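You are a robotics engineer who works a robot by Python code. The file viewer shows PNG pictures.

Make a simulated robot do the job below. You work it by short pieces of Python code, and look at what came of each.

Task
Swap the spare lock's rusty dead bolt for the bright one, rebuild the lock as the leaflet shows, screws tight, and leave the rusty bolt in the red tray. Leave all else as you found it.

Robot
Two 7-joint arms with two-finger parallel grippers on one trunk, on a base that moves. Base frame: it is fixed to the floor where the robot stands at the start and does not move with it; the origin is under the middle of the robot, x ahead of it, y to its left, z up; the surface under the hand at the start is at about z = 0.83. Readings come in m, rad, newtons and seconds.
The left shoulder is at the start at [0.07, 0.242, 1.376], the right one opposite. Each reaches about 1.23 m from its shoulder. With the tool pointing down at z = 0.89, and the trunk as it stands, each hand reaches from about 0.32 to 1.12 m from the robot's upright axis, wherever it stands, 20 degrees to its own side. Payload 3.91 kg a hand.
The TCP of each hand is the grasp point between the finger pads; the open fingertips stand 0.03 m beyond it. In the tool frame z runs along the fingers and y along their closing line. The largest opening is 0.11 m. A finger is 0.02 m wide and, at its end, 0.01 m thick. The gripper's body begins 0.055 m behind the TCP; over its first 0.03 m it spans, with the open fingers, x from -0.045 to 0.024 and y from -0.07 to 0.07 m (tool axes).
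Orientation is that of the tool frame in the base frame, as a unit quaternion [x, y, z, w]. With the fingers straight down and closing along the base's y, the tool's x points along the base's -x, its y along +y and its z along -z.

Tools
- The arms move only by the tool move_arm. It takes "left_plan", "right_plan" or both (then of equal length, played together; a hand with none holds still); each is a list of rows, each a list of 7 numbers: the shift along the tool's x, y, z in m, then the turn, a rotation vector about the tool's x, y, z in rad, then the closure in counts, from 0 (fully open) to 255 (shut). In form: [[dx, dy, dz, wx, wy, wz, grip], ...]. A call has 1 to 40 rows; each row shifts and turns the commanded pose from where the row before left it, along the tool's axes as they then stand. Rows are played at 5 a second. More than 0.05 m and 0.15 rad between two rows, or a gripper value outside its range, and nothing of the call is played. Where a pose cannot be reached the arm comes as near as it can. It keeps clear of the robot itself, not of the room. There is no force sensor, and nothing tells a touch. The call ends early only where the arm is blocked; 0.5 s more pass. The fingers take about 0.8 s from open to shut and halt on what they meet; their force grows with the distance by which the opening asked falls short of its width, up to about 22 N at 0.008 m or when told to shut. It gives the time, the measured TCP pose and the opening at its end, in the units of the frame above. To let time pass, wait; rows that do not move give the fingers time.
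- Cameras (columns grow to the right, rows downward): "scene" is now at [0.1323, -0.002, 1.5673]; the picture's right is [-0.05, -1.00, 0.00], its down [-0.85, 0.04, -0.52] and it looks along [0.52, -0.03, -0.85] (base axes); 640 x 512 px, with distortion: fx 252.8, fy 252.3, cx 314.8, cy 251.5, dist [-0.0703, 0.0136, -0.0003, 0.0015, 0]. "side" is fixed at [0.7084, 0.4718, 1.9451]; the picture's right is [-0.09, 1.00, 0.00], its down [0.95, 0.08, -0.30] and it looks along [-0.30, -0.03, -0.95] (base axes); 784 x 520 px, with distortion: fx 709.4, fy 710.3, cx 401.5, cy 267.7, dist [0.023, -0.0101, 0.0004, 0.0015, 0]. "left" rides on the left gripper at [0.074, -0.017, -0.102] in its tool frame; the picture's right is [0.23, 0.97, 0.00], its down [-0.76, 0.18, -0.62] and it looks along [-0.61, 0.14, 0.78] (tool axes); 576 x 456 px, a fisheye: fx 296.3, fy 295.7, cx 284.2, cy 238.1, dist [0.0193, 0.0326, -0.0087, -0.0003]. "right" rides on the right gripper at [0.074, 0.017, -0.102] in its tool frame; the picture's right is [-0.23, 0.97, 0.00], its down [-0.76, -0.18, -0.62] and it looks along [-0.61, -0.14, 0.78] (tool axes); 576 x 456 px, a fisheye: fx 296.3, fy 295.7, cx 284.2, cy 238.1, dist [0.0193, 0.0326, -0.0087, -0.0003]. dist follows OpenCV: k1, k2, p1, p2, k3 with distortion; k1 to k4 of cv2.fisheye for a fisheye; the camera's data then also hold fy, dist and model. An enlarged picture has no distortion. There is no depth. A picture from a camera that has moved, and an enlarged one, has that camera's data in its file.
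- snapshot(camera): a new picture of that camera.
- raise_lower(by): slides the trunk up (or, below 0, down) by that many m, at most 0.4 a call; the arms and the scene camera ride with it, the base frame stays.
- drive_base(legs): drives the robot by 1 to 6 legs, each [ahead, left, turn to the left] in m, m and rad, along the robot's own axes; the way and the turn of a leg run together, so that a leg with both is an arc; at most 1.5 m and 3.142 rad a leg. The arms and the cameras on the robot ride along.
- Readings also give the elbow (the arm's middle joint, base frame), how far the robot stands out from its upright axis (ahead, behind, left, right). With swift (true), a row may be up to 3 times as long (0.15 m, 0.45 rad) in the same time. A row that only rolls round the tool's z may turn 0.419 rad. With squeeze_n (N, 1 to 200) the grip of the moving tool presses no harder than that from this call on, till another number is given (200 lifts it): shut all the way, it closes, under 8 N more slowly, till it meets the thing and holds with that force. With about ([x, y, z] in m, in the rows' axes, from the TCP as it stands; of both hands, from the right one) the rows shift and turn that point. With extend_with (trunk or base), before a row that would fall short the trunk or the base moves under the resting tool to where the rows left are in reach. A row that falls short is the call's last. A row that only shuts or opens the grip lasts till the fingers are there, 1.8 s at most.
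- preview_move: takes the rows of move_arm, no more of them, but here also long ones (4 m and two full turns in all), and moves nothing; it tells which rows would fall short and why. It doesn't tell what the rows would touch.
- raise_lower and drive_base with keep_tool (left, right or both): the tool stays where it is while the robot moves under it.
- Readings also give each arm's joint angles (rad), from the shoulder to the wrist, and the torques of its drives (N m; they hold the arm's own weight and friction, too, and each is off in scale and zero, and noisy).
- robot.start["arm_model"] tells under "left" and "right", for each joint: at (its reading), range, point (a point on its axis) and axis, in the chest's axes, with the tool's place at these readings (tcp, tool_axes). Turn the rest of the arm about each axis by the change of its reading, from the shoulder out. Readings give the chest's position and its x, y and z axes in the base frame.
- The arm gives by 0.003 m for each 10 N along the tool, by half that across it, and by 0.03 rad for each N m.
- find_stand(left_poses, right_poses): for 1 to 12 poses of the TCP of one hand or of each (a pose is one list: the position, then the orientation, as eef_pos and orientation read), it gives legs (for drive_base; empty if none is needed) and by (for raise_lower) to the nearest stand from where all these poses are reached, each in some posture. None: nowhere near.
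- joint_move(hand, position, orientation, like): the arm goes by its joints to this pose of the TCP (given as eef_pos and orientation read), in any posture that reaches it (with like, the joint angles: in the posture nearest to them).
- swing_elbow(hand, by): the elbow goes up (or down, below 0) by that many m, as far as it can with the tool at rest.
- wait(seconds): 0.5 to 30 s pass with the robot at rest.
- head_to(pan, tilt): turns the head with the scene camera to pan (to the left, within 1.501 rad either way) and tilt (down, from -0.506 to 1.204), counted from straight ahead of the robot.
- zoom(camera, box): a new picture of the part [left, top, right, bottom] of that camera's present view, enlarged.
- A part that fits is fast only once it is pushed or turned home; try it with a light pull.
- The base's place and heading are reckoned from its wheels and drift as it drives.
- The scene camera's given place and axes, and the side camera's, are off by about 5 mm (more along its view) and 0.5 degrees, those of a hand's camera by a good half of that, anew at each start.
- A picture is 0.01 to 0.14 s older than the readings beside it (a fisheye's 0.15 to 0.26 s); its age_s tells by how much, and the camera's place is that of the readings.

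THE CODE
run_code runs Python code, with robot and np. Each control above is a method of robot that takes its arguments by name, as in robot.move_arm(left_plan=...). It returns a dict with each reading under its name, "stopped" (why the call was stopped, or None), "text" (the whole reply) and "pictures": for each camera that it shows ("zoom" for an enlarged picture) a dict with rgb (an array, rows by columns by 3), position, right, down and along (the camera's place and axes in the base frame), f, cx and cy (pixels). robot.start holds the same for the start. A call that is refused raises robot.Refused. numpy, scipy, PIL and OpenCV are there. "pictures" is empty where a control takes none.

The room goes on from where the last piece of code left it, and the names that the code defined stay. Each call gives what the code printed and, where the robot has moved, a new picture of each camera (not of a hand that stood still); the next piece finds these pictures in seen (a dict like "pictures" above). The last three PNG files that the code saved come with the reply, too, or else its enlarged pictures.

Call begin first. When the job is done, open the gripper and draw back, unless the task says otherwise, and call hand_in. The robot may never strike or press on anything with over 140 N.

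Request:
begin()

```text
The code runs in /workdir/runs/start0.
time: 0.0
left_eef_pos: [0.5357, 0.3526, 0.9982]
left_orientation: [0.0, 1.0, -0.001, -0.001]
left_opening: 0.1102
left_joint angles: [0.269, 1.042, -0.476, 2.278, 1.072, -1.773, 0.85]
left_joint torques: [17.01, 27.4, 16.38, 9.33, -0.14, -0.19, 0.19]
left_elbow: [0.1781, 0.7036, 1.1082]
right_eef_pos: [0.6987, -0.1905, 1.0503]
right_orientation: [0.0, 1.0, -0.001, 0.0]
right_opening: 0.1097
right_joint angles: [0.885, 0.745, -0.958, 1.976, 1.147, -1.84, 1.018]
right_joint torques: [34.93, 8.51, 18.4, 7.94, 0.34, -0.47, -0.79]
right_elbow: [0.406, -0.5883, 1.1301]
trunk travel left (down, up): [-0.821, 0.119]
robot x, y, heading: [0.0018, 0.0001, 0.0]
stands out: [0.761, 0.27, 0.801, 0.681]
chest position: [0.0104, 0.0013, 1.376]
chest axes: [[1.0, 0.0, -0.0075], [0.0, 1.0, -0.0011], [0.0075, 0.0011, 1.0]]
head pan, tilt: [-0.052, 1.012]
at 0 s; pictures: scene, right, left, side
```

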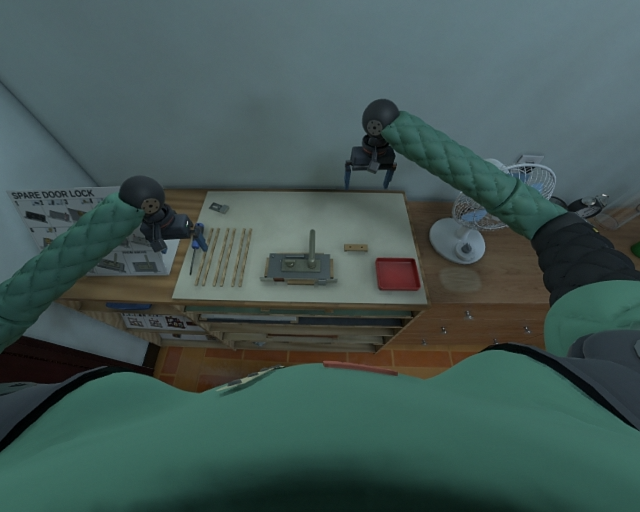

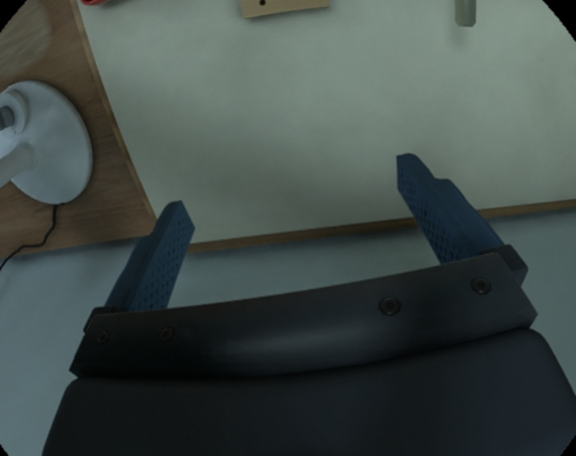

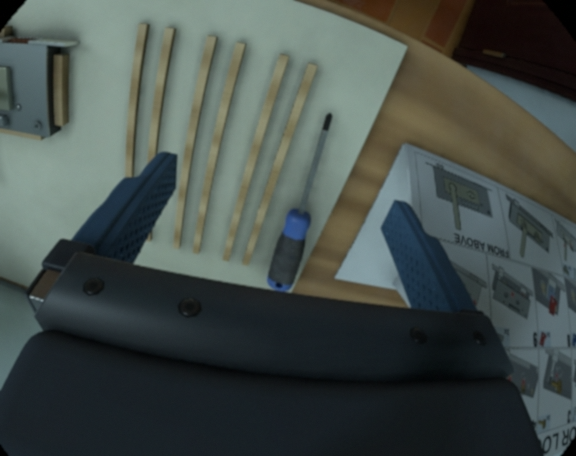

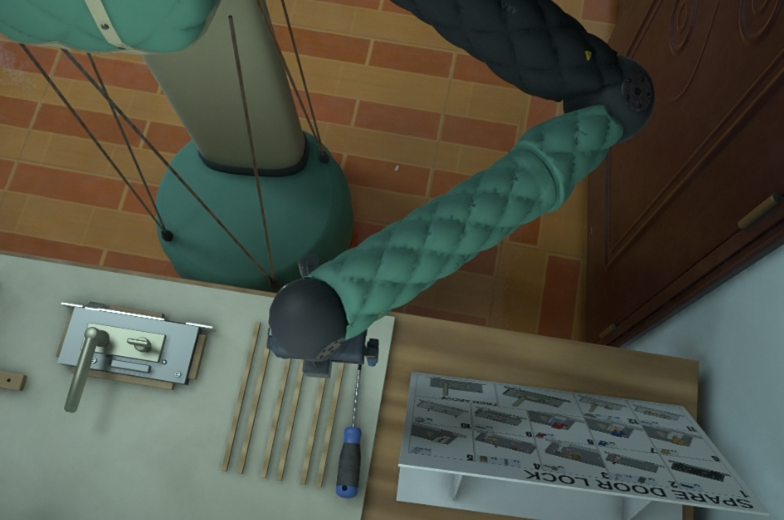

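```python
print(robot.start.keys())
r=robot.zoom(camera='side',box=[30,270,250,430])
r=robot.zoom(camera='side',box=[390,350,770,520])
r=robot.zoom(camera='scene',box=[230,200,430,320])
print(r['text'])
print(robot.start['arm_model'])
```

```text
dict_keys(['stopped', 'text', 'time', 'left_eef_pos', 'left_orientation', 'left_opening', 'left_joint angles', 'left_joint torques', 'left_elbow', 'right_eef_pos', 'right_orientation', 'right_opening', 'right_joint angles', 'right_joint torques', 'right_elbow', 'trunk travel left (down, up)', 'robot x, y, heading', 'stands out', 'chest position', 'chest axes', 'head pan, tilt', 'pictures', 'arm_model'])
3.15 times; it has an f, cx and cy of its own
{'left': {'at': [0.26913, 1.04144, -0.47613, 2.27748, 1.07128, -1.77378, 0.8505], 'range': [[-1.15192, 2.96706], [-0.40143, 2.56563], [-2.56563, 2.56563], [0.03491, 2.51327], [-2.86234, 2.86234], [-2.00713, 2.00713], [-3.00197, 3.00197]], 'point': [[0.0597, 0.1543, 0.0014], [0.0597, 0.241, 0.0015], [0.0821, 0.3811, -0.0772], [0.17, 0.6995, -0.2658], [0.2998, 0.6006, -0.2494], [0.5181, 0.3505, -0.1782], [0.5188, 0.3506, -0.2332]], 'axis': [[0.0, -1.0, -0.0011], [0.962, -0.0003, 0.2731], [-0.1379, -0.8637, 0.4848], [-0.2315, -0.4478, -0.8637], [-0.6429, 0.7367, -0.2097], [-0.7518, -0.6593, -0.0112], [-0.0138, -0.0013, 0.9999]], 'slides': [False, False, False, False, False, False, False], 'tcp': [0.5207, 0.3508, -0.3682], 'tool_axes': [[-0.9999, 0.0004, -0.0138], [0.0003, 1.0, 0.0013], [0.0138, 0.0013, -0.9999]]}, 'right': {'at': [0.88453, 0.74508, -0.95853, 1.97624, 1.14703, -1.8401, 1.01788], 'range': [[-1.15192, 2.96706], [-0.40143, 2.56563], [-2.56563, 2.56563], [0.03491, 2.51327], [-2.86234, 2.86234], [-2.00713, 2.00713], [-3.00197, 3.00197]], 'point': [[0.0597, -0.1574, 0.001], [0.0597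, -0.244, 0.0009], [0.1525, -0.354, -0.0741], [0.3985, -0.5881, -0.2453], [0.51, -0.4715, -0.2159], [0.6806, -0.1932, -0.1229], [0.6814, -0.1931, -0.1779]], 'axis': [[0.0, -1.0, -0.0011], [-0.6278, 0.0009, -0.7783], [0.5721, -0.6776, -0.4622], [0.2104, -0.4234, 0.8811], [0.5028, 0.8199, 0.2739], [0.8508, -0.5254, 0.011], [0.0137, 0.0012, -0.9999]], 'slides': [False, False, False, False, False, False, False], 'tcp': [0.6833, -0.1929, -0.3129], 'tool_axes': [[-0.9999, 0.0004, -0.0137], [0.0004, 1.0, 0.0012], [0.0137, 0.0012, -0.9999]]}}
at 0 s; pictures: 002_zoom.png, 003_zoom.png, 004_zoom.png
```

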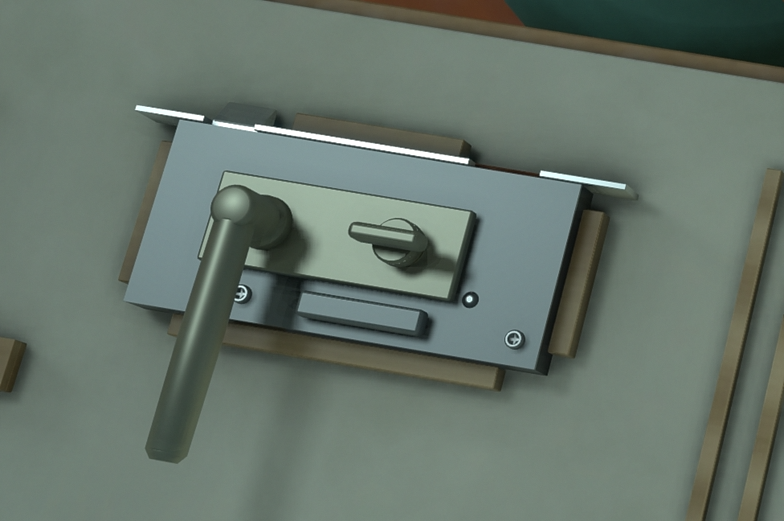

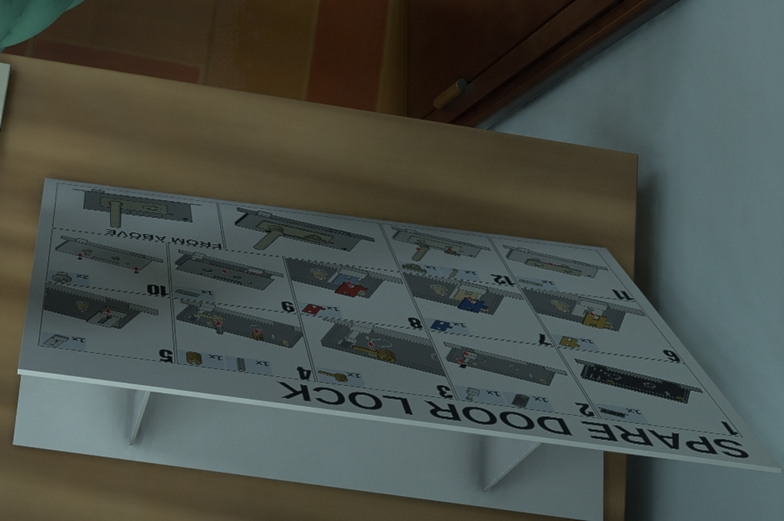

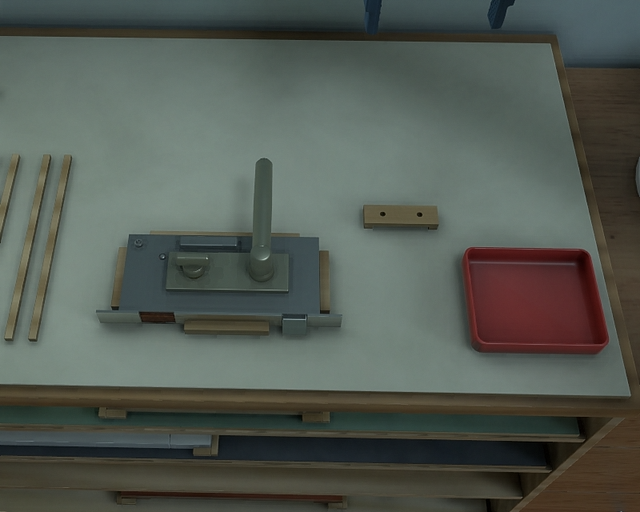

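```python
import cv2, os
from PIL import Image
from scipy.spatial.transform import Rotation as Rot
np.set_printoptions(precision=4, suppress=True, linewidth=150)
for k,v in robot.start['pictures'].items():
    print(k,{a:(b if a!='rgb' else b.shape) for a,b in v.items()})
print(os.listdir('.'))
r=robot.zoom(camera='scene',box=[0,170,200,300])
print({a:(b if a!='rgb' else b.shape) for a,b in r['pictures']['zoom'].items()})
r=robot.zoom(camera='scene',box=[180,180,280,260])
```

```text
scene {'position': array([ 0.1323, -0.002 ,  1.5673]), 'right': array([-0.052 , -0.9986,  0.0015]), 'down': array([-0.8511,  0.0435, -0.5231]), 'along': array([ 0.5223, -0.0285, -0.8523]), 'f': 252.8, 'cx': 314.8, 'cy': 251.5, 'fy': 252.3, 'dist': array([-0.0703,  0.0136, -0.0003,  0.0015,  0.    ]), 'model': 'radial', 'age_s': 0.044, 'rgb': (512, 640, 3)}
right {'position': array([ 0.6249, -0.1729,  1.1558]), 'right': array([ 0.2283,  0.9736, -0.0019]), 'down': array([ 0.7626, -0.1775,  0.6221]), 'along': array([ 0.6053, -0.1434, -0.7829]), 'f': 296.3, 'cx': 284.2, 'cy': 238.1, 'fy': 295.7, 'dist': array([ 0.0193,  0.0326, -0.0087, -0.0003]), 'model': 'fisheye', 'age_s': 0.163, 'rgb': (456, 576, 3)}
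left {'position': array([0.462 , 0.3364, 1.1009]), 'right': array([-0.2268,  0.9739, -0.0005]), 'down': array([0.7623, 0.1778, 0.6222]), 'along': array([ 0.6061,  0.1407, -0.7829]), 'f': 296.3, 'cx': 284.2, 'cy': 238.1, 'fy': 295.7, 'dist': array([ 0.0193,  0.0326, -0.0087, -0.0003]), 'model': 'fisheye', 'age_s': 0.209, 'rgb': (456, 576, 3)}
side {'position': array([0.7084, 0.4718, 1.9451]), 'right': array([-0.0861,  0.9963,  0.    ]), 'down': array([ 0.9491,  0.0821, -0.304 ]), 'along': array([-0.3029, -0.0262, -0.9527]), 'f': 709.4, 'cx': 401.5, 'cy': 267.7, 'fy': 710.3, 'dist': array([ 0.023 , -0.0101,  0.0004,  0.0015,  0.    ]), 'model': 'radial', 'age_s': 0.115, 'rgb': (520, 784, 3)}
['now.json', '.link', '.new', '.mark', '.shown', 'printed.txt', 'pics']
{'position': array([ 0.1323, -0.002 ,  1.5673]), 'right': array([-0.052 , -0.9986,  0.0015]), 'down': array([-0.8511,  0.0435, -0.5231]), 'along': array([ 0.5223, -0.0285, -0.8523]), 'f': 703.1, 'cx': 964.6, 'cy': 306.0, 'age_s': 0.044, 'rgb': (512, 640, 3)}
at 0 s; pictures: 005_zoom.png, 006_zoom.png
```

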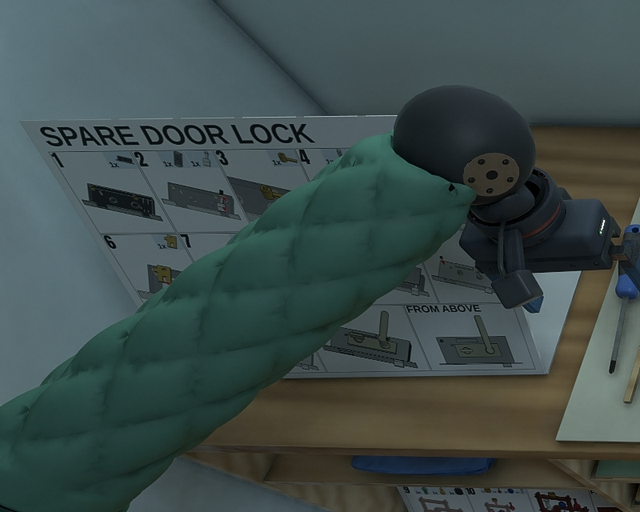

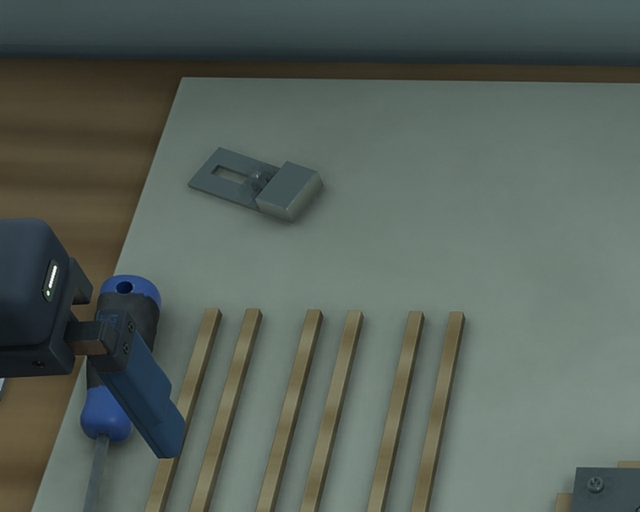

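```python
LIB = r'''
import cv2, os, time
from PIL import Image, ImageDraw
from scipy.spatial.transform import Rotation as Rot, Slerp
np.set_printoptions(precision=4, suppress=True, linewidth=150)
def A(*a): return np.array(a,float)
def upd(r):
    global last
    if 'left_eef_pos' in r: last=r
    return r
def pose(h):
    return np.array(last[h+'_eef_pos'],float), Rot.from_quat(last[h+'_orientation'])
def st(r=None):
    r=r or last
    for h in ('left','right'):
        R=Rot.from_quat(r[h+'_orientation']).as_matrix()
        print(h,np.array(r[h+'_eef_pos']),'x',R[:,0].round(3),'z',R[:,2].round(3),'open',r[h+'_opening'],'q',np.array(r[h+'_joint angles']).round(2),'elb',np.array(r[h+'_elbow']).round(2))
    print('t',r['time'],'stopped',r['stopped'],'base',r['robot x, y, heading'],'chest',r['chest position'])
def Rdown(yaw_deg=0):
    # fingers down; yaw 0: tool x=-X, y=+Y
    return Rot.from_euler('z',yaw_deg,degrees=True)*Rot.from_quat([0,1,0,0])
def Raxes(z,x=None,y=None):
    z=np.array(z,float); z/=np.linalg.norm(z)
    if x is not None:
        x=np.array(x,float); x=x-z*(x@z); x/=np.linalg.norm(x); y=np.cross(z,x)
    else:
        y=np.array(y,float); y=y-z*(y@z); y/=np.linalg.norm(y); x=np.cross(y,z)
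    return Rot.from_matrix(np.c_[x,y,z])
def ray(c,u,v):
    m=c.get('model'); fy=c.get('fy',c['f'])
    K=np.array([[c['f'],0,c['cx']],[0,fy,c['cy']],[0,0,1.]])
    p=np.array([[[u,v]]],float)
    if m=='fisheye': x,y=cv2.fisheye.undistortPoints(p,K,np.array(c['dist'],float))[0,0]
    elif m=='radial': x,y=cv2.undistortPointsIter(p,K,np.array(c['dist'],float),None,None,(3,50,1e-9))[0,0]
    else: x,y=(u-c['cx'])/c['f'],(v-c['cy'])/fy
    d=x*np.array(c['right'])+y*np.array(c['down'])+np.array(c['along'])
    return np.array(c['position'],float), d/np.linalg.norm(d)
def onz(c,u,v,z):
    o,d=ray(c,u,v); return o+d*(z-o[2])/d[2]
def proj(c,P):
    P=np.atleast_2d(np.array(P,float))-np.array(c['position'])
    Q=np.c_[P@np.array(c['right']),P@np.array(c['down']),P@np.array(c['along'])]
    m=c.get('model'); fy=c.get('fy',c['f'])
    K=np.array([[c['f'],0,c['cx']],[0,fy,c['cy']],[0,0,1.]])
    if m=='fisheye': uv=cv2.fisheye.projectPoints(Q[None],np.zeros(3),np.zeros(3),K,np.array(c['dist'],float))[0][0]
    elif m=='radial': uv=cv2.projectPoints(Q,np.zeros(3),np.zeros(3),K,np.array(c['dist'],float))[0][:,0]
    else: uv=np.c_[Q[:,0]/Q[:,2]*c['f']+c['cx'],Q[:,1]/Q[:,2]*fy+c['cy']]
    return uv if len(uv)>1 else uv[0]
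def tri(*obs):
    M=np.zeros((3,3)); b=np.zeros(3); rs=[]
    for c,u,v in obs:
        o,d=ray(c,u,v); Pm=np.eye(3)-np.outer(d,d); M+=Pm; b+=Pm@o; rs.append((o,Pm))
    X=np.linalg.solve(M,b)
    return X, np.array([np.linalg.norm(Pm@(X-o)) for o,Pm in rs])
def save(img,name):
    Image.fromarray(np.ascontiguousarray(img)).save(name)
def zoom(cam,box):
    return robot.zoom(camera=cam,box=[int(round(b)) for b in box])['pictures']['zoom']
def snap(cam):
    return robot.snapshot(camera=cam)['pictures'][cam]
def rows_to(p0,R0,p1,R1,g,step=0.03,astep=0.12,nmin=1):
    ang=(R0.inv()*R1).magnitude(); dist=np.linalg.norm(p1-p0)
    n=max(nmin,int(np.ceil(dist/step-1e-9)),int(np.ceil(ang/astep-1e-9)))
    rv=(R0.inv()*R1).as_rotvec()/n; rows=[]; R=R0
    for i in range(n):
        d=R.inv().apply((p1-p0)/n)
        rows.append([*map(float,d),*map(float,rv),float(g)]); R=R*Rot.from_rotvec(rv)
    return rows
'''
open('lib.py','w').write(LIB); exec(LIB)
last=robot.start
st()
S=robot.start['pictures']
# leaflet corners
print(tri((S['scene'],168,276),(S['side'],412,373)))
print(tri((S['scene'],7,191),(S['side'],768,513)))
print(onz(S['side'],399,464,1.05), onz(S['side'],697,360,0.81))
print('table', onz(S['scene'],173,298,.83),onz(S['scene'],427,304,.83),onz(S['scene'],403,194,.83),onz(S['scene'],208,191,.83))
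print(tri((S['scene'],173,298),(S['side'],394,316)))
print(last['text'])
```

```text
left [0.5357 0.3526 0.9982] x [-1.     0.     0.002] z [-0.002 -0.002 -1.   ] open 0.1102 q [ 0.27  1.04 -0.48  2.28  1.07 -1.77  0.85] elb [0.18 0.7  1.11]
right [ 0.6987 -0.1905  1.0503] x [-1.  0. -0.] z [ 0.    -0.002 -1.   ] open 0.1097 q [ 0.88  0.74 -0.96  1.98  1.15 -1.84  1.02] elb [ 0.41 -0.59  1.13]
t 0.0 stopped None base [0.0018, 0.0001, 0.0] chest [0.0104, 0.0013, 1.376]
(array([0.5225, 0.4731, 0.8139]), array([0.0007, 0.0007]))
(array([0.6917, 0.8914, 1.0743]), array([0.0023, 0.0023]))
[0.6732 0.4656 1.05  ] [0.4613 0.926  0.81  ]
table [0.4352 0.428  0.83  ] [ 0.3767 -0.3614  0.83  ] [ 0.8381 -0.3957  0.83  ] [0.8971 0.3951 0.83  ]
(array([0.4365, 0.4341, 0.823 ]), array([0.0025, 0.0025]))
time: 0.0
left_eef_pos: [0.5357, 0.3526, 0.9982]
left_orientation: [0.0, 1.0, -0.001, -0.001]
left_opening: 0.1102
left_joint angles: [0.269, 1.042, -0.476, 2.278, 1.072, -1.773, 0.85]
left_joint torques: [17.01, 27.4, 16.38, 9.33, -0.14, -0.19, 0.19]
left_elbow: [0.1781, 0.7036, 1.1082]
right_eef_pos: [0.6987, -0.1905, 1.0503]
right_orientation: [0.0, 1.0, -0.001, 0.0]
right_opening: 0.1097
right_joint angles: [0.885, 0.745, -0.958, 1.976, 1.147, -1.84, 1.018]
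right_joint torques: [34.93, 8.51, 18.4, 7.94, 0.34, -0.47, -0.79]
right_elbow: [0.406, -0.5883, 1.1301]
trunk travel left (down, up): [-0.821, 0.119]
robot x, y, heading: [0.0018, 0.0001, 0.0]
stands out: [0.761, 0.27, 0.801, 0.681]
chest position: [0.0104, 0.0013, 1.376]
chest axes: [[1.0, 0.0, -0.0075], [0.0, 1.0, -0.0011], [0.0075, 0.0011, 1.0]]
head pan, tilt: [-0.052, 1.012]
at 0 s; pictures: none, as the robot has not moved
```

```python
LIB2 = r'''
def play(h,rows,**kw):
    r=None
    for i in range(0,len(rows),40):
        r=upd(robot.move_arm(**{h+'_plan':rows[i:i+40]},**kw))
        if r['stopped']:
            print('STOPPED',r['stopped']); break
    return r
def goto(h,p=None,R=None,g=None,step=0.03,astep=0.12,pre=False,**kw):
    p0,R0=pose(h)
    p=p0 if p is None else np.array(p,float); R=R0 if R is None else R
    if g is not None: G[h]=g
    rows=rows_to(p0,R0,p,R,G[h],step,astep)
    if pre: 
        r=robot.preview_move(**{h+'_plan':rows[:40]}); print(r['text']); return r
    return play(h,rows,**kw)
def rel(h,d=(0,0,0),w=(0,0,0),g=None,step=0.03,astep=0.12,nmin=1,**kw):
    # base-frame shift d and base-frame rotation vector w
    p0,R0=pose(h)
    if g is not None: G[h]=g
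    return play(h,rows_to(p0,R0,p0+np.array(d,float),Rot.from_rotvec(w)*R0,G[h],step,astep,nmin),**kw)
def grip(h,g,n=1,**kw):
    G[h]=g
    r=play(h,[[0,0,0,0,0,0,g]]*n,**kw); print('opening',r[h+'_opening']); return r
def gcount(w): return float(np.clip(255*(1-w/0.11),0,255))
'''
open('lib2.py','w').write(LIB2); exec(LIB2)
G={'left':0,'right':0}
Rl=Rot.from_euler('z',20,degrees=True)*Raxes([0.62,0,-0.78],x=[-1,0,0])
goto('left',[0.50,0.36,1.15]); st()
goto('left',[0.44,0.60,1.14],Rl,pre=True)
```

```text
left [0.4991 0.3583 1.1527] x [-1.     0.     0.002] z [-0.002 -0.002 -1.   ] open 0.1102 q [ 0.55  1.24 -0.51  2.43  1.42 -1.82  1.01] elb [0.2  0.75 1.23]
right [ 0.6987 -0.1905  1.0502] x [-1.  0. -0.] z [ 0.    -0.002 -1.   ] open 0.1097 q [ 0.88  0.74 -0.96  1.98  1.15 -1.84  1.02] elb [ 0.41 -0.59  1.13]
t 2.3 stopped None base [0.0018, 0.0001, 0.0] chest [0.0102, 0.0021, 1.3769]
every row is in reach
at 2 s; pictures: scene, left, side
```

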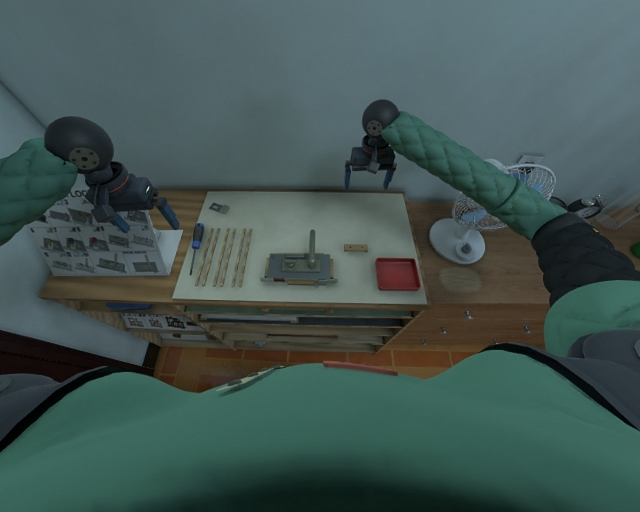

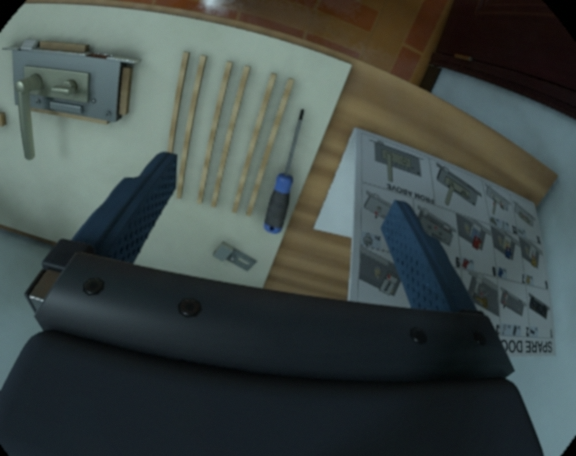

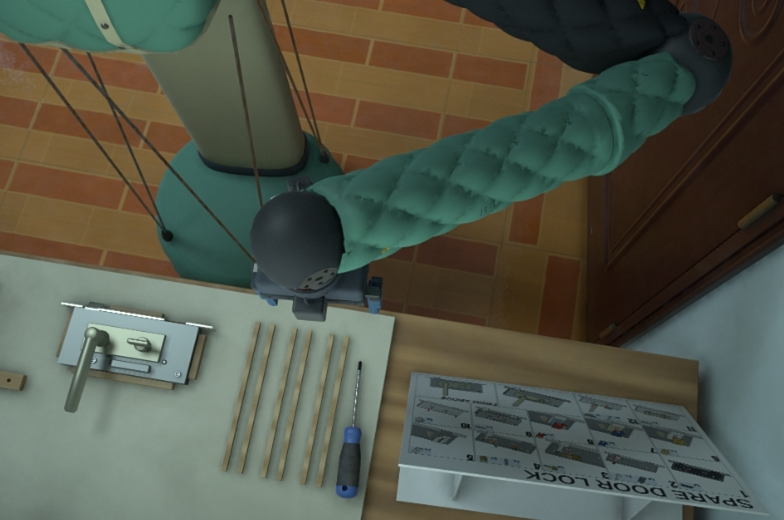

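```python
Rl=Rot.from_euler('z',15,degrees=True)*Raxes([0.55,0,-0.83],x=[-1,0,0])
goto('left',[0.50,0.50,1.15],Rl); st()
print(last['stands out'])
if last['left_elbow'][1]<0.8:
    goto('left',[0.48,0.60,1.13],Rl); st()
```

```text
left [0.4991 0.5012 1.1488] x [-0.806 -0.213 -0.553] z [ 0.534  0.141 -0.833] open 0.1102 q [ 0.36  1.89 -0.71  2.5   0.84 -0.92  1.39] elb [0.05 0.76 1.52]
right [ 0.6985 -0.1904  1.0503] x [-1.  0. -0.] z [ 0.    -0.002 -1.   ] open 0.1097 q [ 0.88  0.74 -0.96  1.97  1.15 -1.84  1.01] elb [ 0.41 -0.59  1.13]
t 4.0 stopped None base [0.0018, 0.0001, 0.0] chest [0.0079, 0.0028, 1.3775]
[0.761, 0.27, 0.861, 0.68]
left [0.4791 0.599  1.1304] x [-0.803 -0.221 -0.554] z [ 0.535  0.145 -0.833] open 0.1102 q [ 0.39  2.05 -0.92  2.39  0.8  -0.62  1.34] elb [0.   0.74 1.59]
right [ 0.6987 -0.1905  1.0502] x [-1.  0. -0.] z [ 0.    -0.002 -1.   ] open 0.1097 q [ 0.88  0.74 -0.96  1.97  1.15 -1.84  1.01] elb [ 0.41 -0.59  1.13]
t 5.3 stopped None base [0.0018, 0.0001, 0.0] chest [0.0082, 0.0031, 1.3775]
at 5 s; pictures: scene, left, side
```

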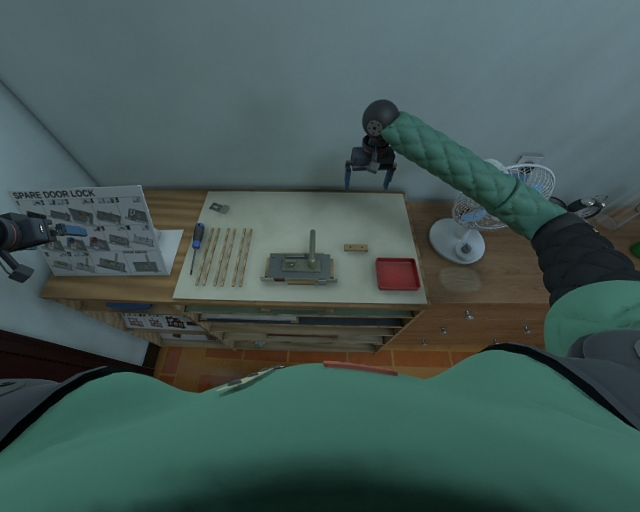

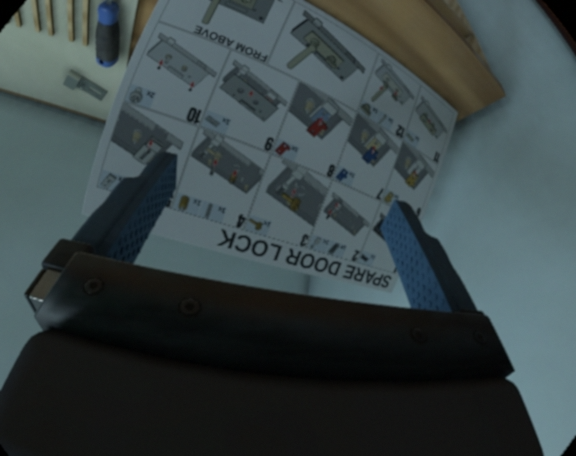

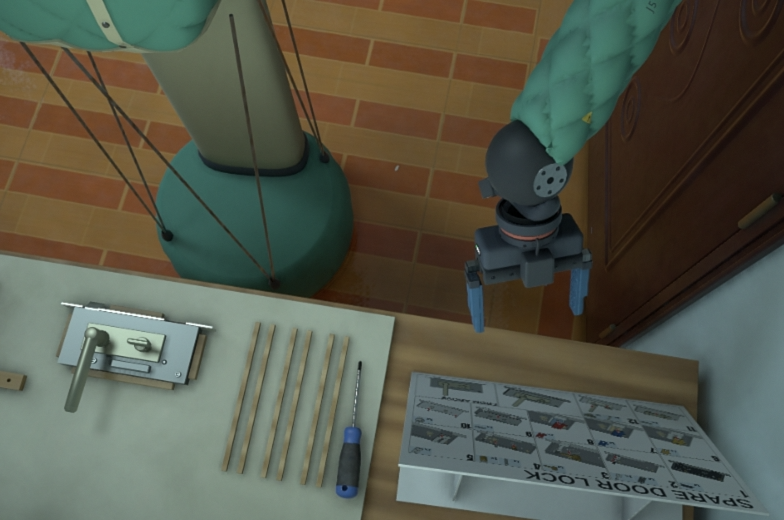

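```python
Rl=Rot.from_euler('z',-8,degrees=True)*Raxes([0.55,0,-0.83],x=[-1,0,0])
r=goto('left',[0.47,0.67,1.085],Rl); st()
c=r['pictures']['left']; sd=r['pictures']['side']
BR=A(0.5225,0.4731,0.8139); TL=A(0.6917,0.8914,1.0743)
TRr=tri((r['pictures']['scene'],141,185),(sd,399,464)); print(TRr)
TR=TRr[0]
ex=(TR-TL)/np.linalg.norm(TR-TL); ey=(BR-TR); ey-=ex*(ey@ex); H=np.linalg.norm(ey); ey/=H; W=np.linalg.norm(TR-TL)
print(W,H,ex,ey)
def warp(c,O,ex,ey,w,h,res):
    us,vs=np.meshgrid(np.arange(int(w/res))*res,np.arange(int(h/res))*res)
    P=O+us[...,None]*ex+vs[...,None]*ey
    uv=proj(c,P.reshape(-1,3)).reshape(*us.shape,2).astype(np.float32)
    im=cv2.remap(c['rgb'],uv[...,0],uv[...,1],cv2.INTER_CUBIC)
    hh,ww=c['rgb'].shape[:2]
    m=(uv[...,0]>1)&(uv[...,0]<ww-2)&(uv[...,1]>1)&(uv[...,1]<hh-2)
    return im,m
im,m=warp(c,TL-0.01*ex-0.01*ey,ex,ey,W+0.02,H+0.02,0.0005)
save(im,'leaf0.png')
```

```text
left [0.4721 0.6694 1.0828] x [-0.828  0.117 -0.549] z [ 0.544 -0.077 -0.836] open 0.1102 q [ 0.12  2.15 -0.94  2.19  0.87 -0.07  0.92] elb [0.06 0.71 1.65]
right [ 0.6989 -0.1908  1.0504] x [-1.     0.     0.002] z [-0.002 -0.002 -1.   ] open 0.1097 q [ 0.88  0.74 -0.96  1.97  1.15 -1.84  1.01] elb [ 0.41 -0.59  1.13]
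t 6.5 stopped None base [0.0018, 0.0001, 0.0] chest [0.0106, 0.0034, 1.3771]
Traceback (most recent call last):
  File "code6", line 3, in <module>
    c=r['pictures']['left']; sd=r['pictures']['side']
      ~~~~~~~~~~~~~^^^^^^^^
KeyError: 'left'
at 6 s; pictures: scene, left, side
```

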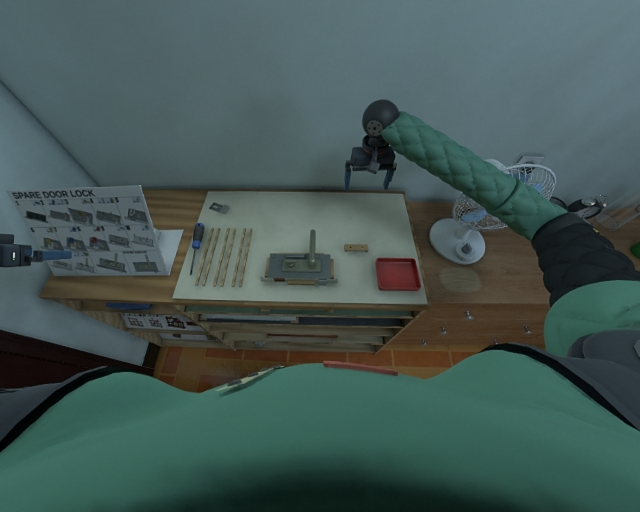

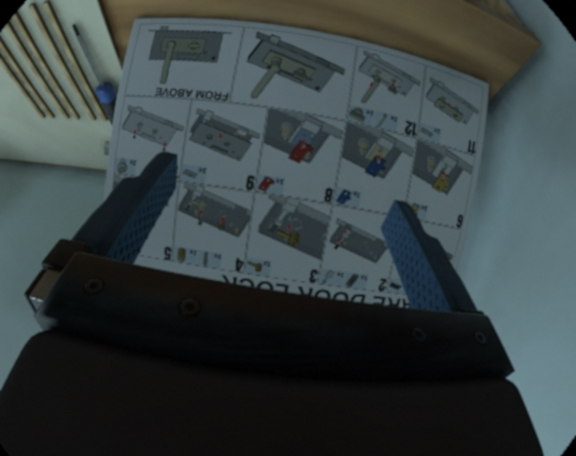

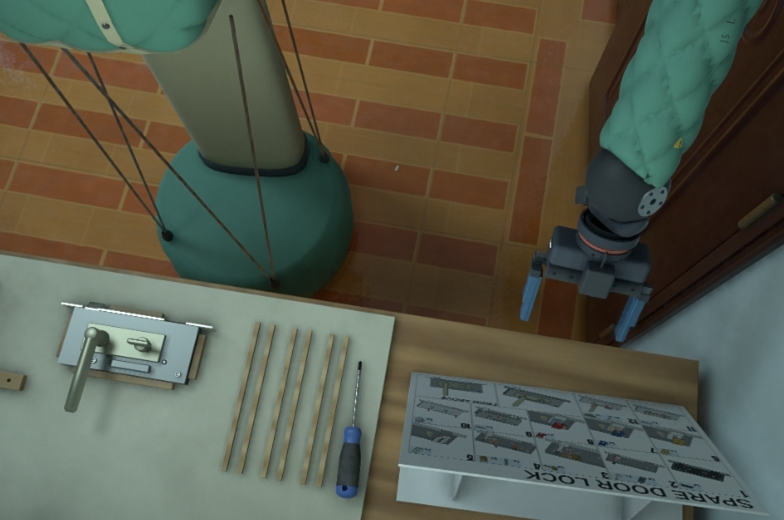

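```python
c=seen['left']; sd=seen['side']
BR=A(0.5225,0.4731,0.8139); TL=A(0.6917,0.8914,1.0743)
TRr=tri((seen['scene'],141,185),(sd,399,464)); print(TRr)
TR=TRr[0]
ex=(TR-TL)/np.linalg.norm(TR-TL); ey=(BR-TR); ey-=ex*(ey@ex); H=np.linalg.norm(ey); ey/=H; W=np.linalg.norm(TR-TL)
print(W,H,ex,ey)
def warp(c,O,ex,ey,w,h,res):
    us,vs=np.meshgrid(np.arange(int(w/res))*res,np.arange(int(h/res))*res)
    P=O+us[...,None]*ex+vs[...,None]*ey
    uv=proj(c,P.reshape(-1,3)).reshape(*us.shape,2).astype(np.float32)
    im=cv2.remap(c['rgb'],uv[...,0],uv[...,1],cv2.INTER_CUBIC)
    hh,ww=c['rgb'].shape[:2]
    m=(uv[...,0]>1)&(uv[...,0]<ww-2)&(uv[...,1]>1)&(uv[...,1]<hh-2)
    return im,m
def bright(im,p=99.5,gam=0.85):
    f=im.astype(float); f=np.clip(f/np.percentile(f,p),0,1)**gam
    return (f*255).astype(np.uint8)
def mosaic(cam,O,ex,ey,w,h,res,nx,ny):
    c=snap(cam); out=None
    for i in range(nx):
        for j in range(ny):
            cs=[O+ex*w*(i+a)/nx+ey*h*(j+b)/ny for a in (0,.5,1) for b in (0,.5,1)]
            uv=proj(c,cs); lo=uv.min(0)-4; hi=uv.max(0)+4
            hh,ww=c['rgb'].shape[:2]
            lo=np.clip(lo,0,[ww-10,hh-10]); hi=np.clip(hi,10,[ww,hh])
            z=zoom(cam,[*lo,*hi])
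            im,m=warp(z,O,ex,ey,w,h,res)
            if out is None: out=np.zeros_like(im)
            ys,xs=np.mgrid[:im.shape[0],:im.shape[1]]
            mm=m&(xs*nx//im.shape[1]==i)&(ys*ny//im.shape[0]==j)
            out[mm]=im[mm]
    return out
im=mosaic('left',TL-0.01*ex-0.01*ey,ex,ey,W+0.02,H+0.02,0.00028,4,3)
save(bright(im),'leaf0.png')
```

```text
(array([0.6755, 0.4644, 1.0801]), array([0.0018, 0.0018]))
0.4273147551272567 0.30708794437632425 [-0.038  -0.9992  0.0136] [-0.499   0.0072 -0.8666]
at 6 s; pictures: leaf0.png
```

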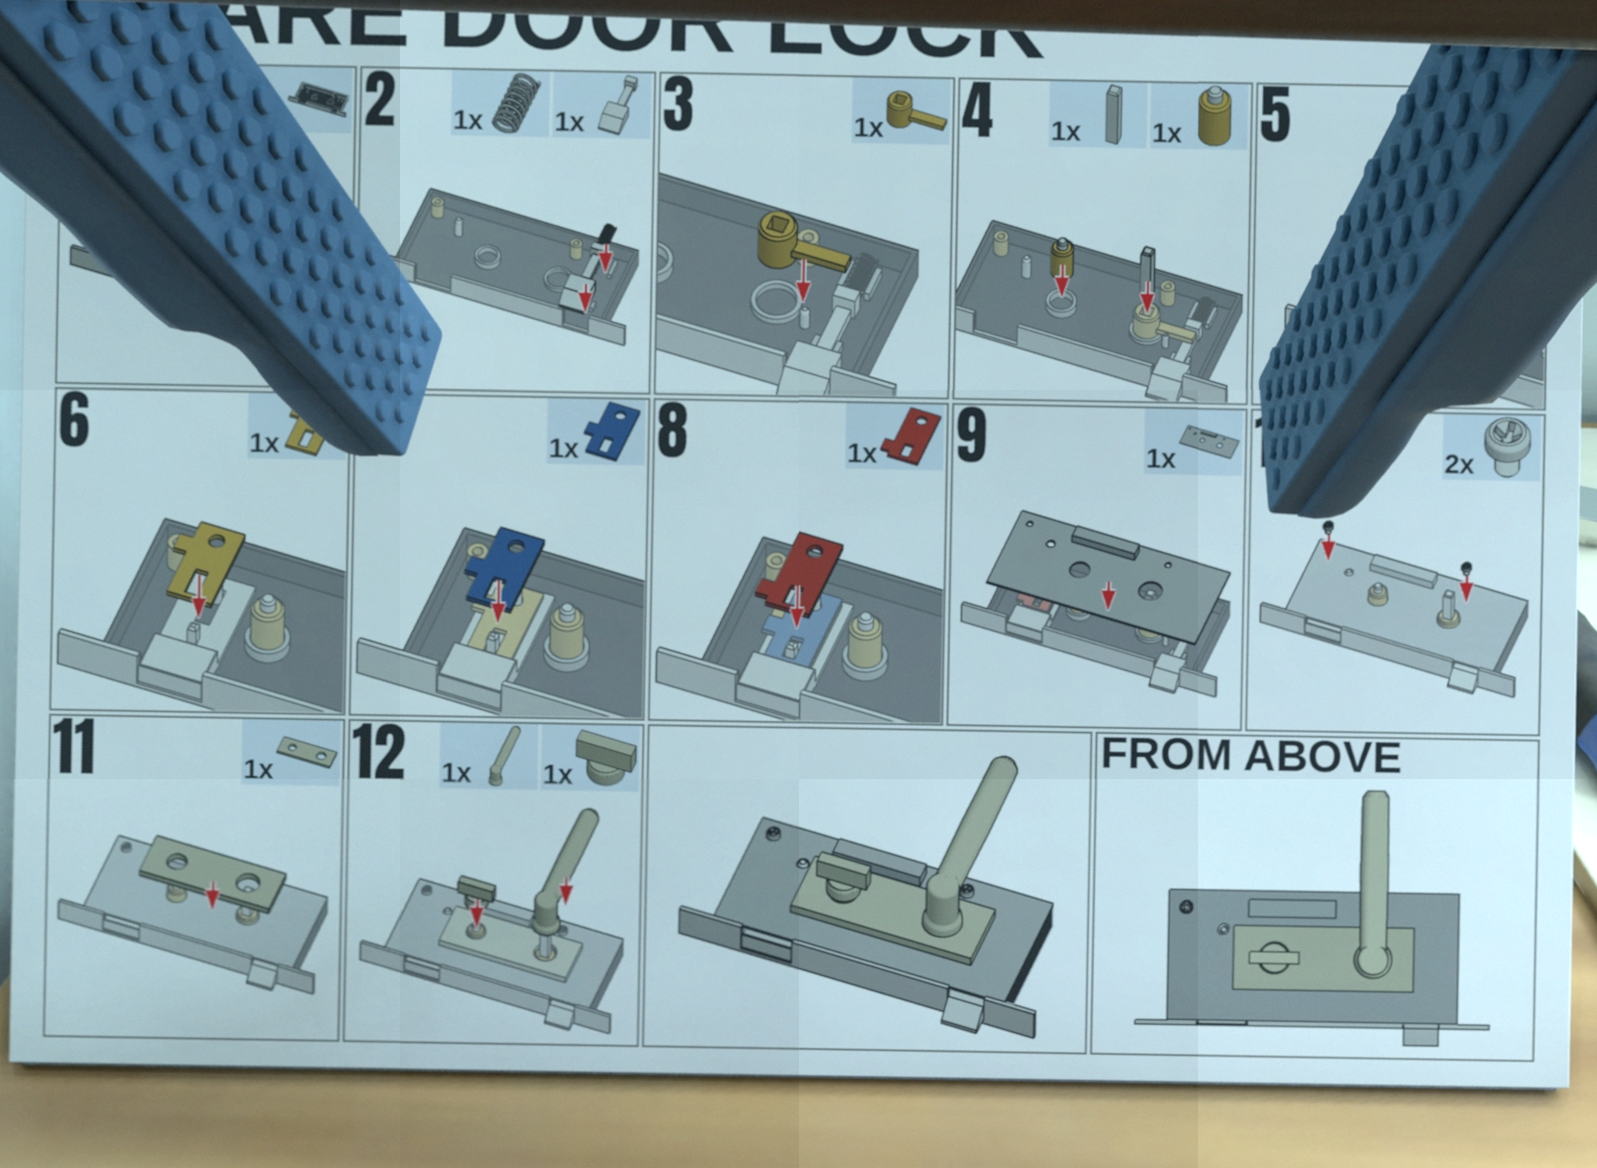

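```python
O=TL-0.01*ex-0.01*ey
def lp(px,py): return O+ex*px*0.00028+ey*py*0.00028
im=mosaic('left',lp(40,480),ex,ey,920*0.00028,260*0.00028,0.00014,4,1); save(bright(im),'leaf_a.png')
Rl=Rot.from_euler('z',-8,degrees=True)*Raxes([0.78,0,-0.62],x=[-1,0,0])
r=goto('left',[0.48,0.67,1.13],Rl); st()
im=mosaic('left',lp(0,0),ex,ey,1600*0.00028,780*0.00028,0.00025,5,2); save(bright(im),'leaf_b.png')
im=mosaic('left',lp(1230,130),ex,ey,350*0.00028,330*0.00028,0.0001,2,2); save(bright(im),'leaf_c.png')
```

```text
left [0.4779 0.6709 1.1318] x [-0.617  0.089 -0.782] z [ 0.774 -0.109 -0.623] open 0.1102 q [ 0.74  2.07 -1.34  2.22  0.57 -0.07  1.03] elb [-0.08  0.73  1.55]
right [ 0.6989 -0.1901  1.0525] x [-1.  0. -0.] z [ 0.    -0.002 -1.   ] open 0.1097 q [ 0.88  0.74 -0.96  1.97  1.15 -1.84  1.01] elb [ 0.41 -0.59  1.13]
t 7.7 stopped None base [0.0018, 0.0001, 0.0] chest [0.0068, 0.003, 1.3749]
at 8 s; pictures: scene, left, side, leaf_a.png, leaf_b.png, leaf_c.png
```

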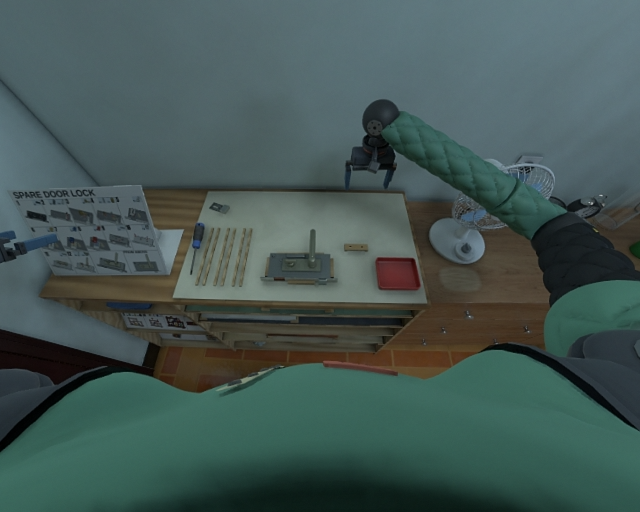

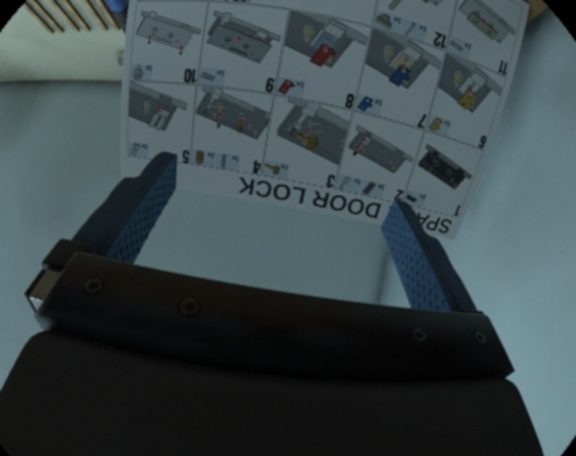

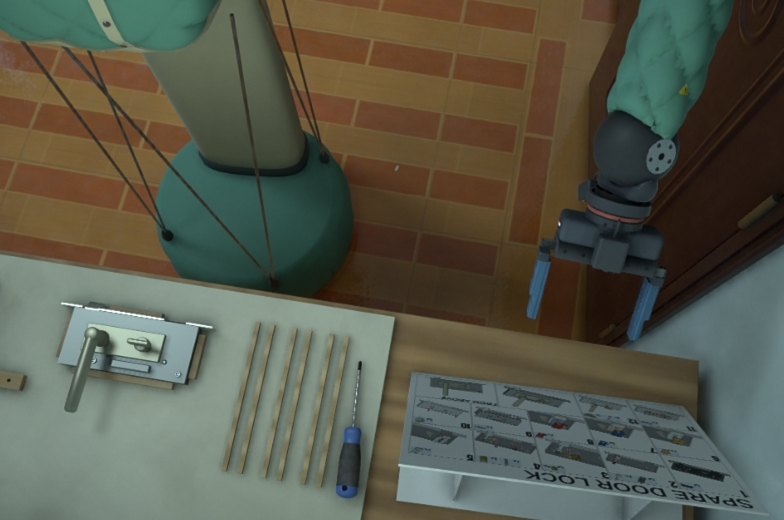

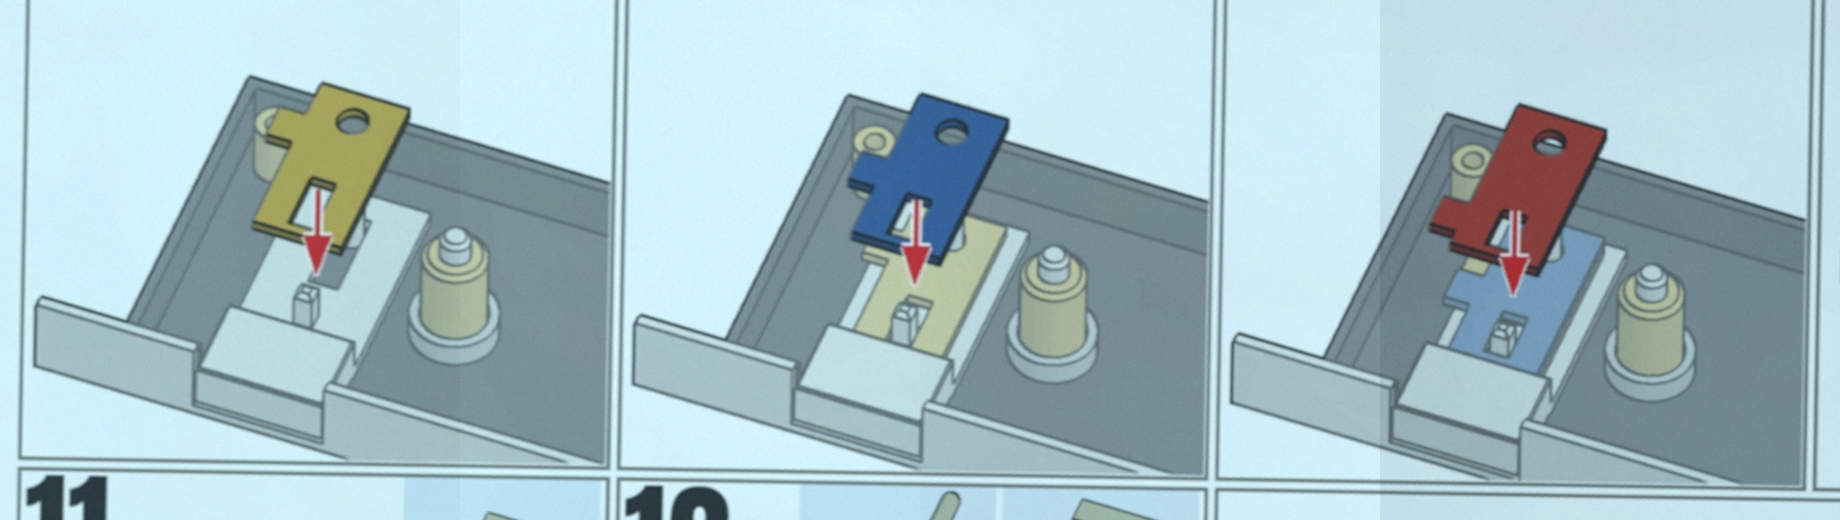

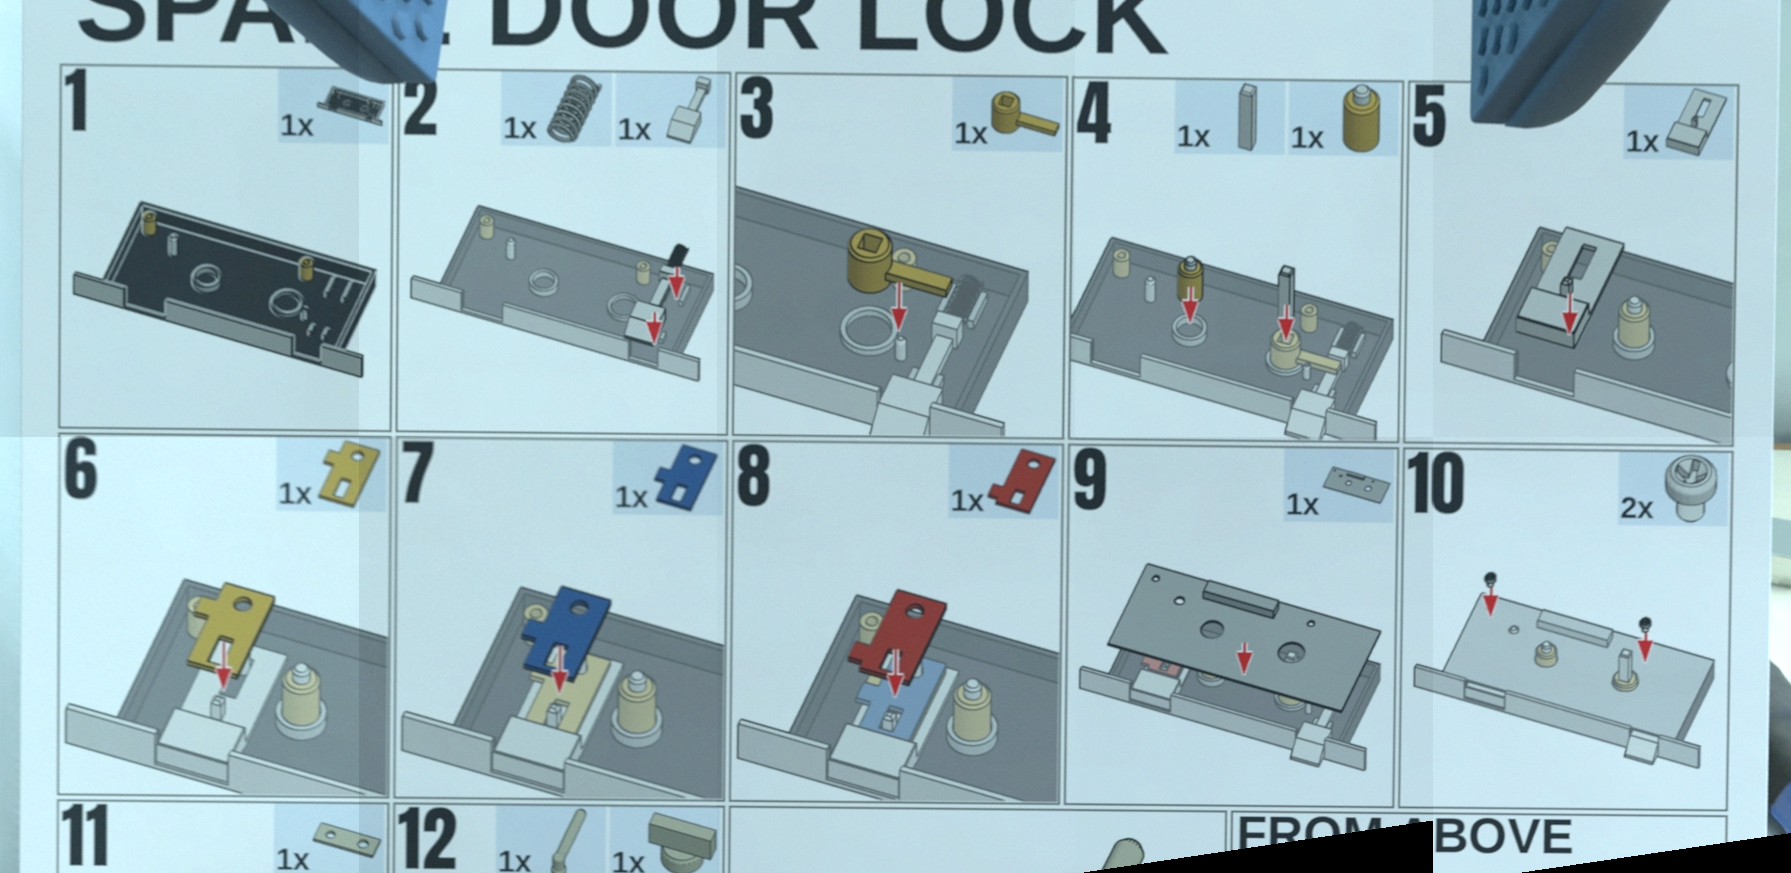

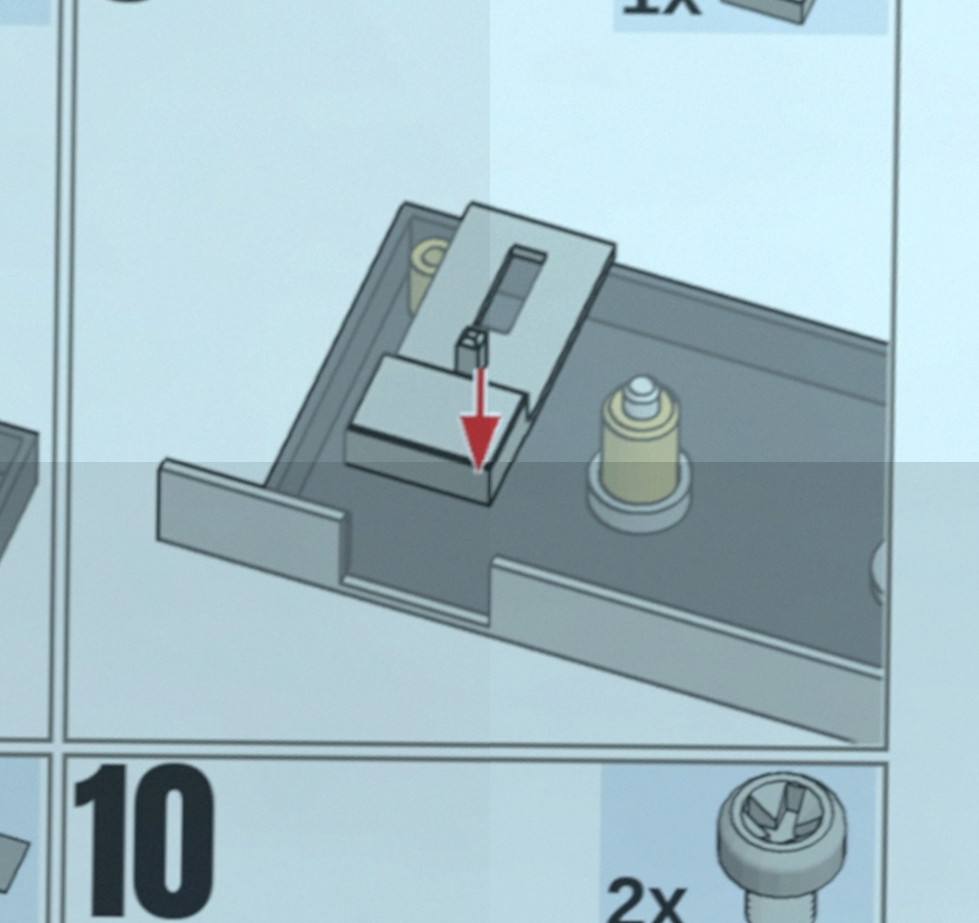

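```python
goto('left',[0.46,0.45,1.14],Rot.from_euler('z',0,degrees=True)*Raxes([0.4,0,-0.9],x=[-1,0,0])); st()
goto('left',[0.50,0.20,1.08],Rdown(0)); st()
goto('left',[0.49,0.06,0.99],Rdown(0)); st()
c=snap('left')
print(proj(c,[[0.45,0.16,.84],[0.55,0.16,.84],[0.45,-0.08,.84],[0.55,-0.08,.84]]))
```

```text
left [0.4642 0.4867 1.1394] x [-0.879  0.017 -0.477] z [ 0.477 -0.015 -0.879] open 0.1102 q [ 0.25  2.05 -0.72  2.52  0.93 -0.63  1.13] elb [0.04 0.73 1.61]
right [ 0.6987 -0.1897  1.0523] x [-1.  0. -0.] z [ 0.    -0.002 -1.   ] open 0.1097 q [ 0.88  0.74 -0.96  1.97  1.15 -1.84  1.02] elb [ 0.41 -0.59  1.13]
t 9.6 stopped None base [0.0018, 0.0001, 0.0] chest [0.0097, 0.0017, 1.3762]
left [0.4673 0.4792 1.1368] x [-0.886  0.017 -0.462] z [ 0.462 -0.016 -0.887] open 0.1102 q [ 0.22  2.02 -0.67  2.52  0.97 -0.67  1.12] elb [0.05 0.74 1.59]
right [ 0.6988 -0.1899  1.0522] x [-1.  0. -0.] z [ 0.    -0.002 -1.   ] open 0.1097 q [ 0.88  0.74 -0.96  1.97  1.15 -1.84  1.02] elb [ 0.41 -0.59  1.13]
t 10.3 stopped None base [0.0018, 0.0001, 0.0] chest [0.0098, 0.0018, 1.3762]
left [0.4698 0.4757 1.1346] x [-0.891  0.015 -0.453] z [ 0.453 -0.016 -0.891] open 0.1102 q [ 0.2   2.01 -0.65  2.52  0.98 -0.69  1.12] elb [0.06 0.74 1.59]
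right [ 0.699  -0.1899  1.0519] x [-1.     0.     0.002] z [-0.002 -0.002 -1.   ] open 0.1097 q [ 0.88  0.74 -0.96  1.97  1.15 -1.84  1.01] elb [ 0.41 -0.59  1.13]
t 10.8 stopped None base [0.0018, 0.0001, 0.0] chest [0.0097, 0.0016, 1.3762]
[[ 58.6309 -38.117 ]
 [ 76.7535  28.5262]
 [-51.8059 -10.9233]
 [-27.5587  38.8079]]
at 11 s; pictures: scene, left, side
```

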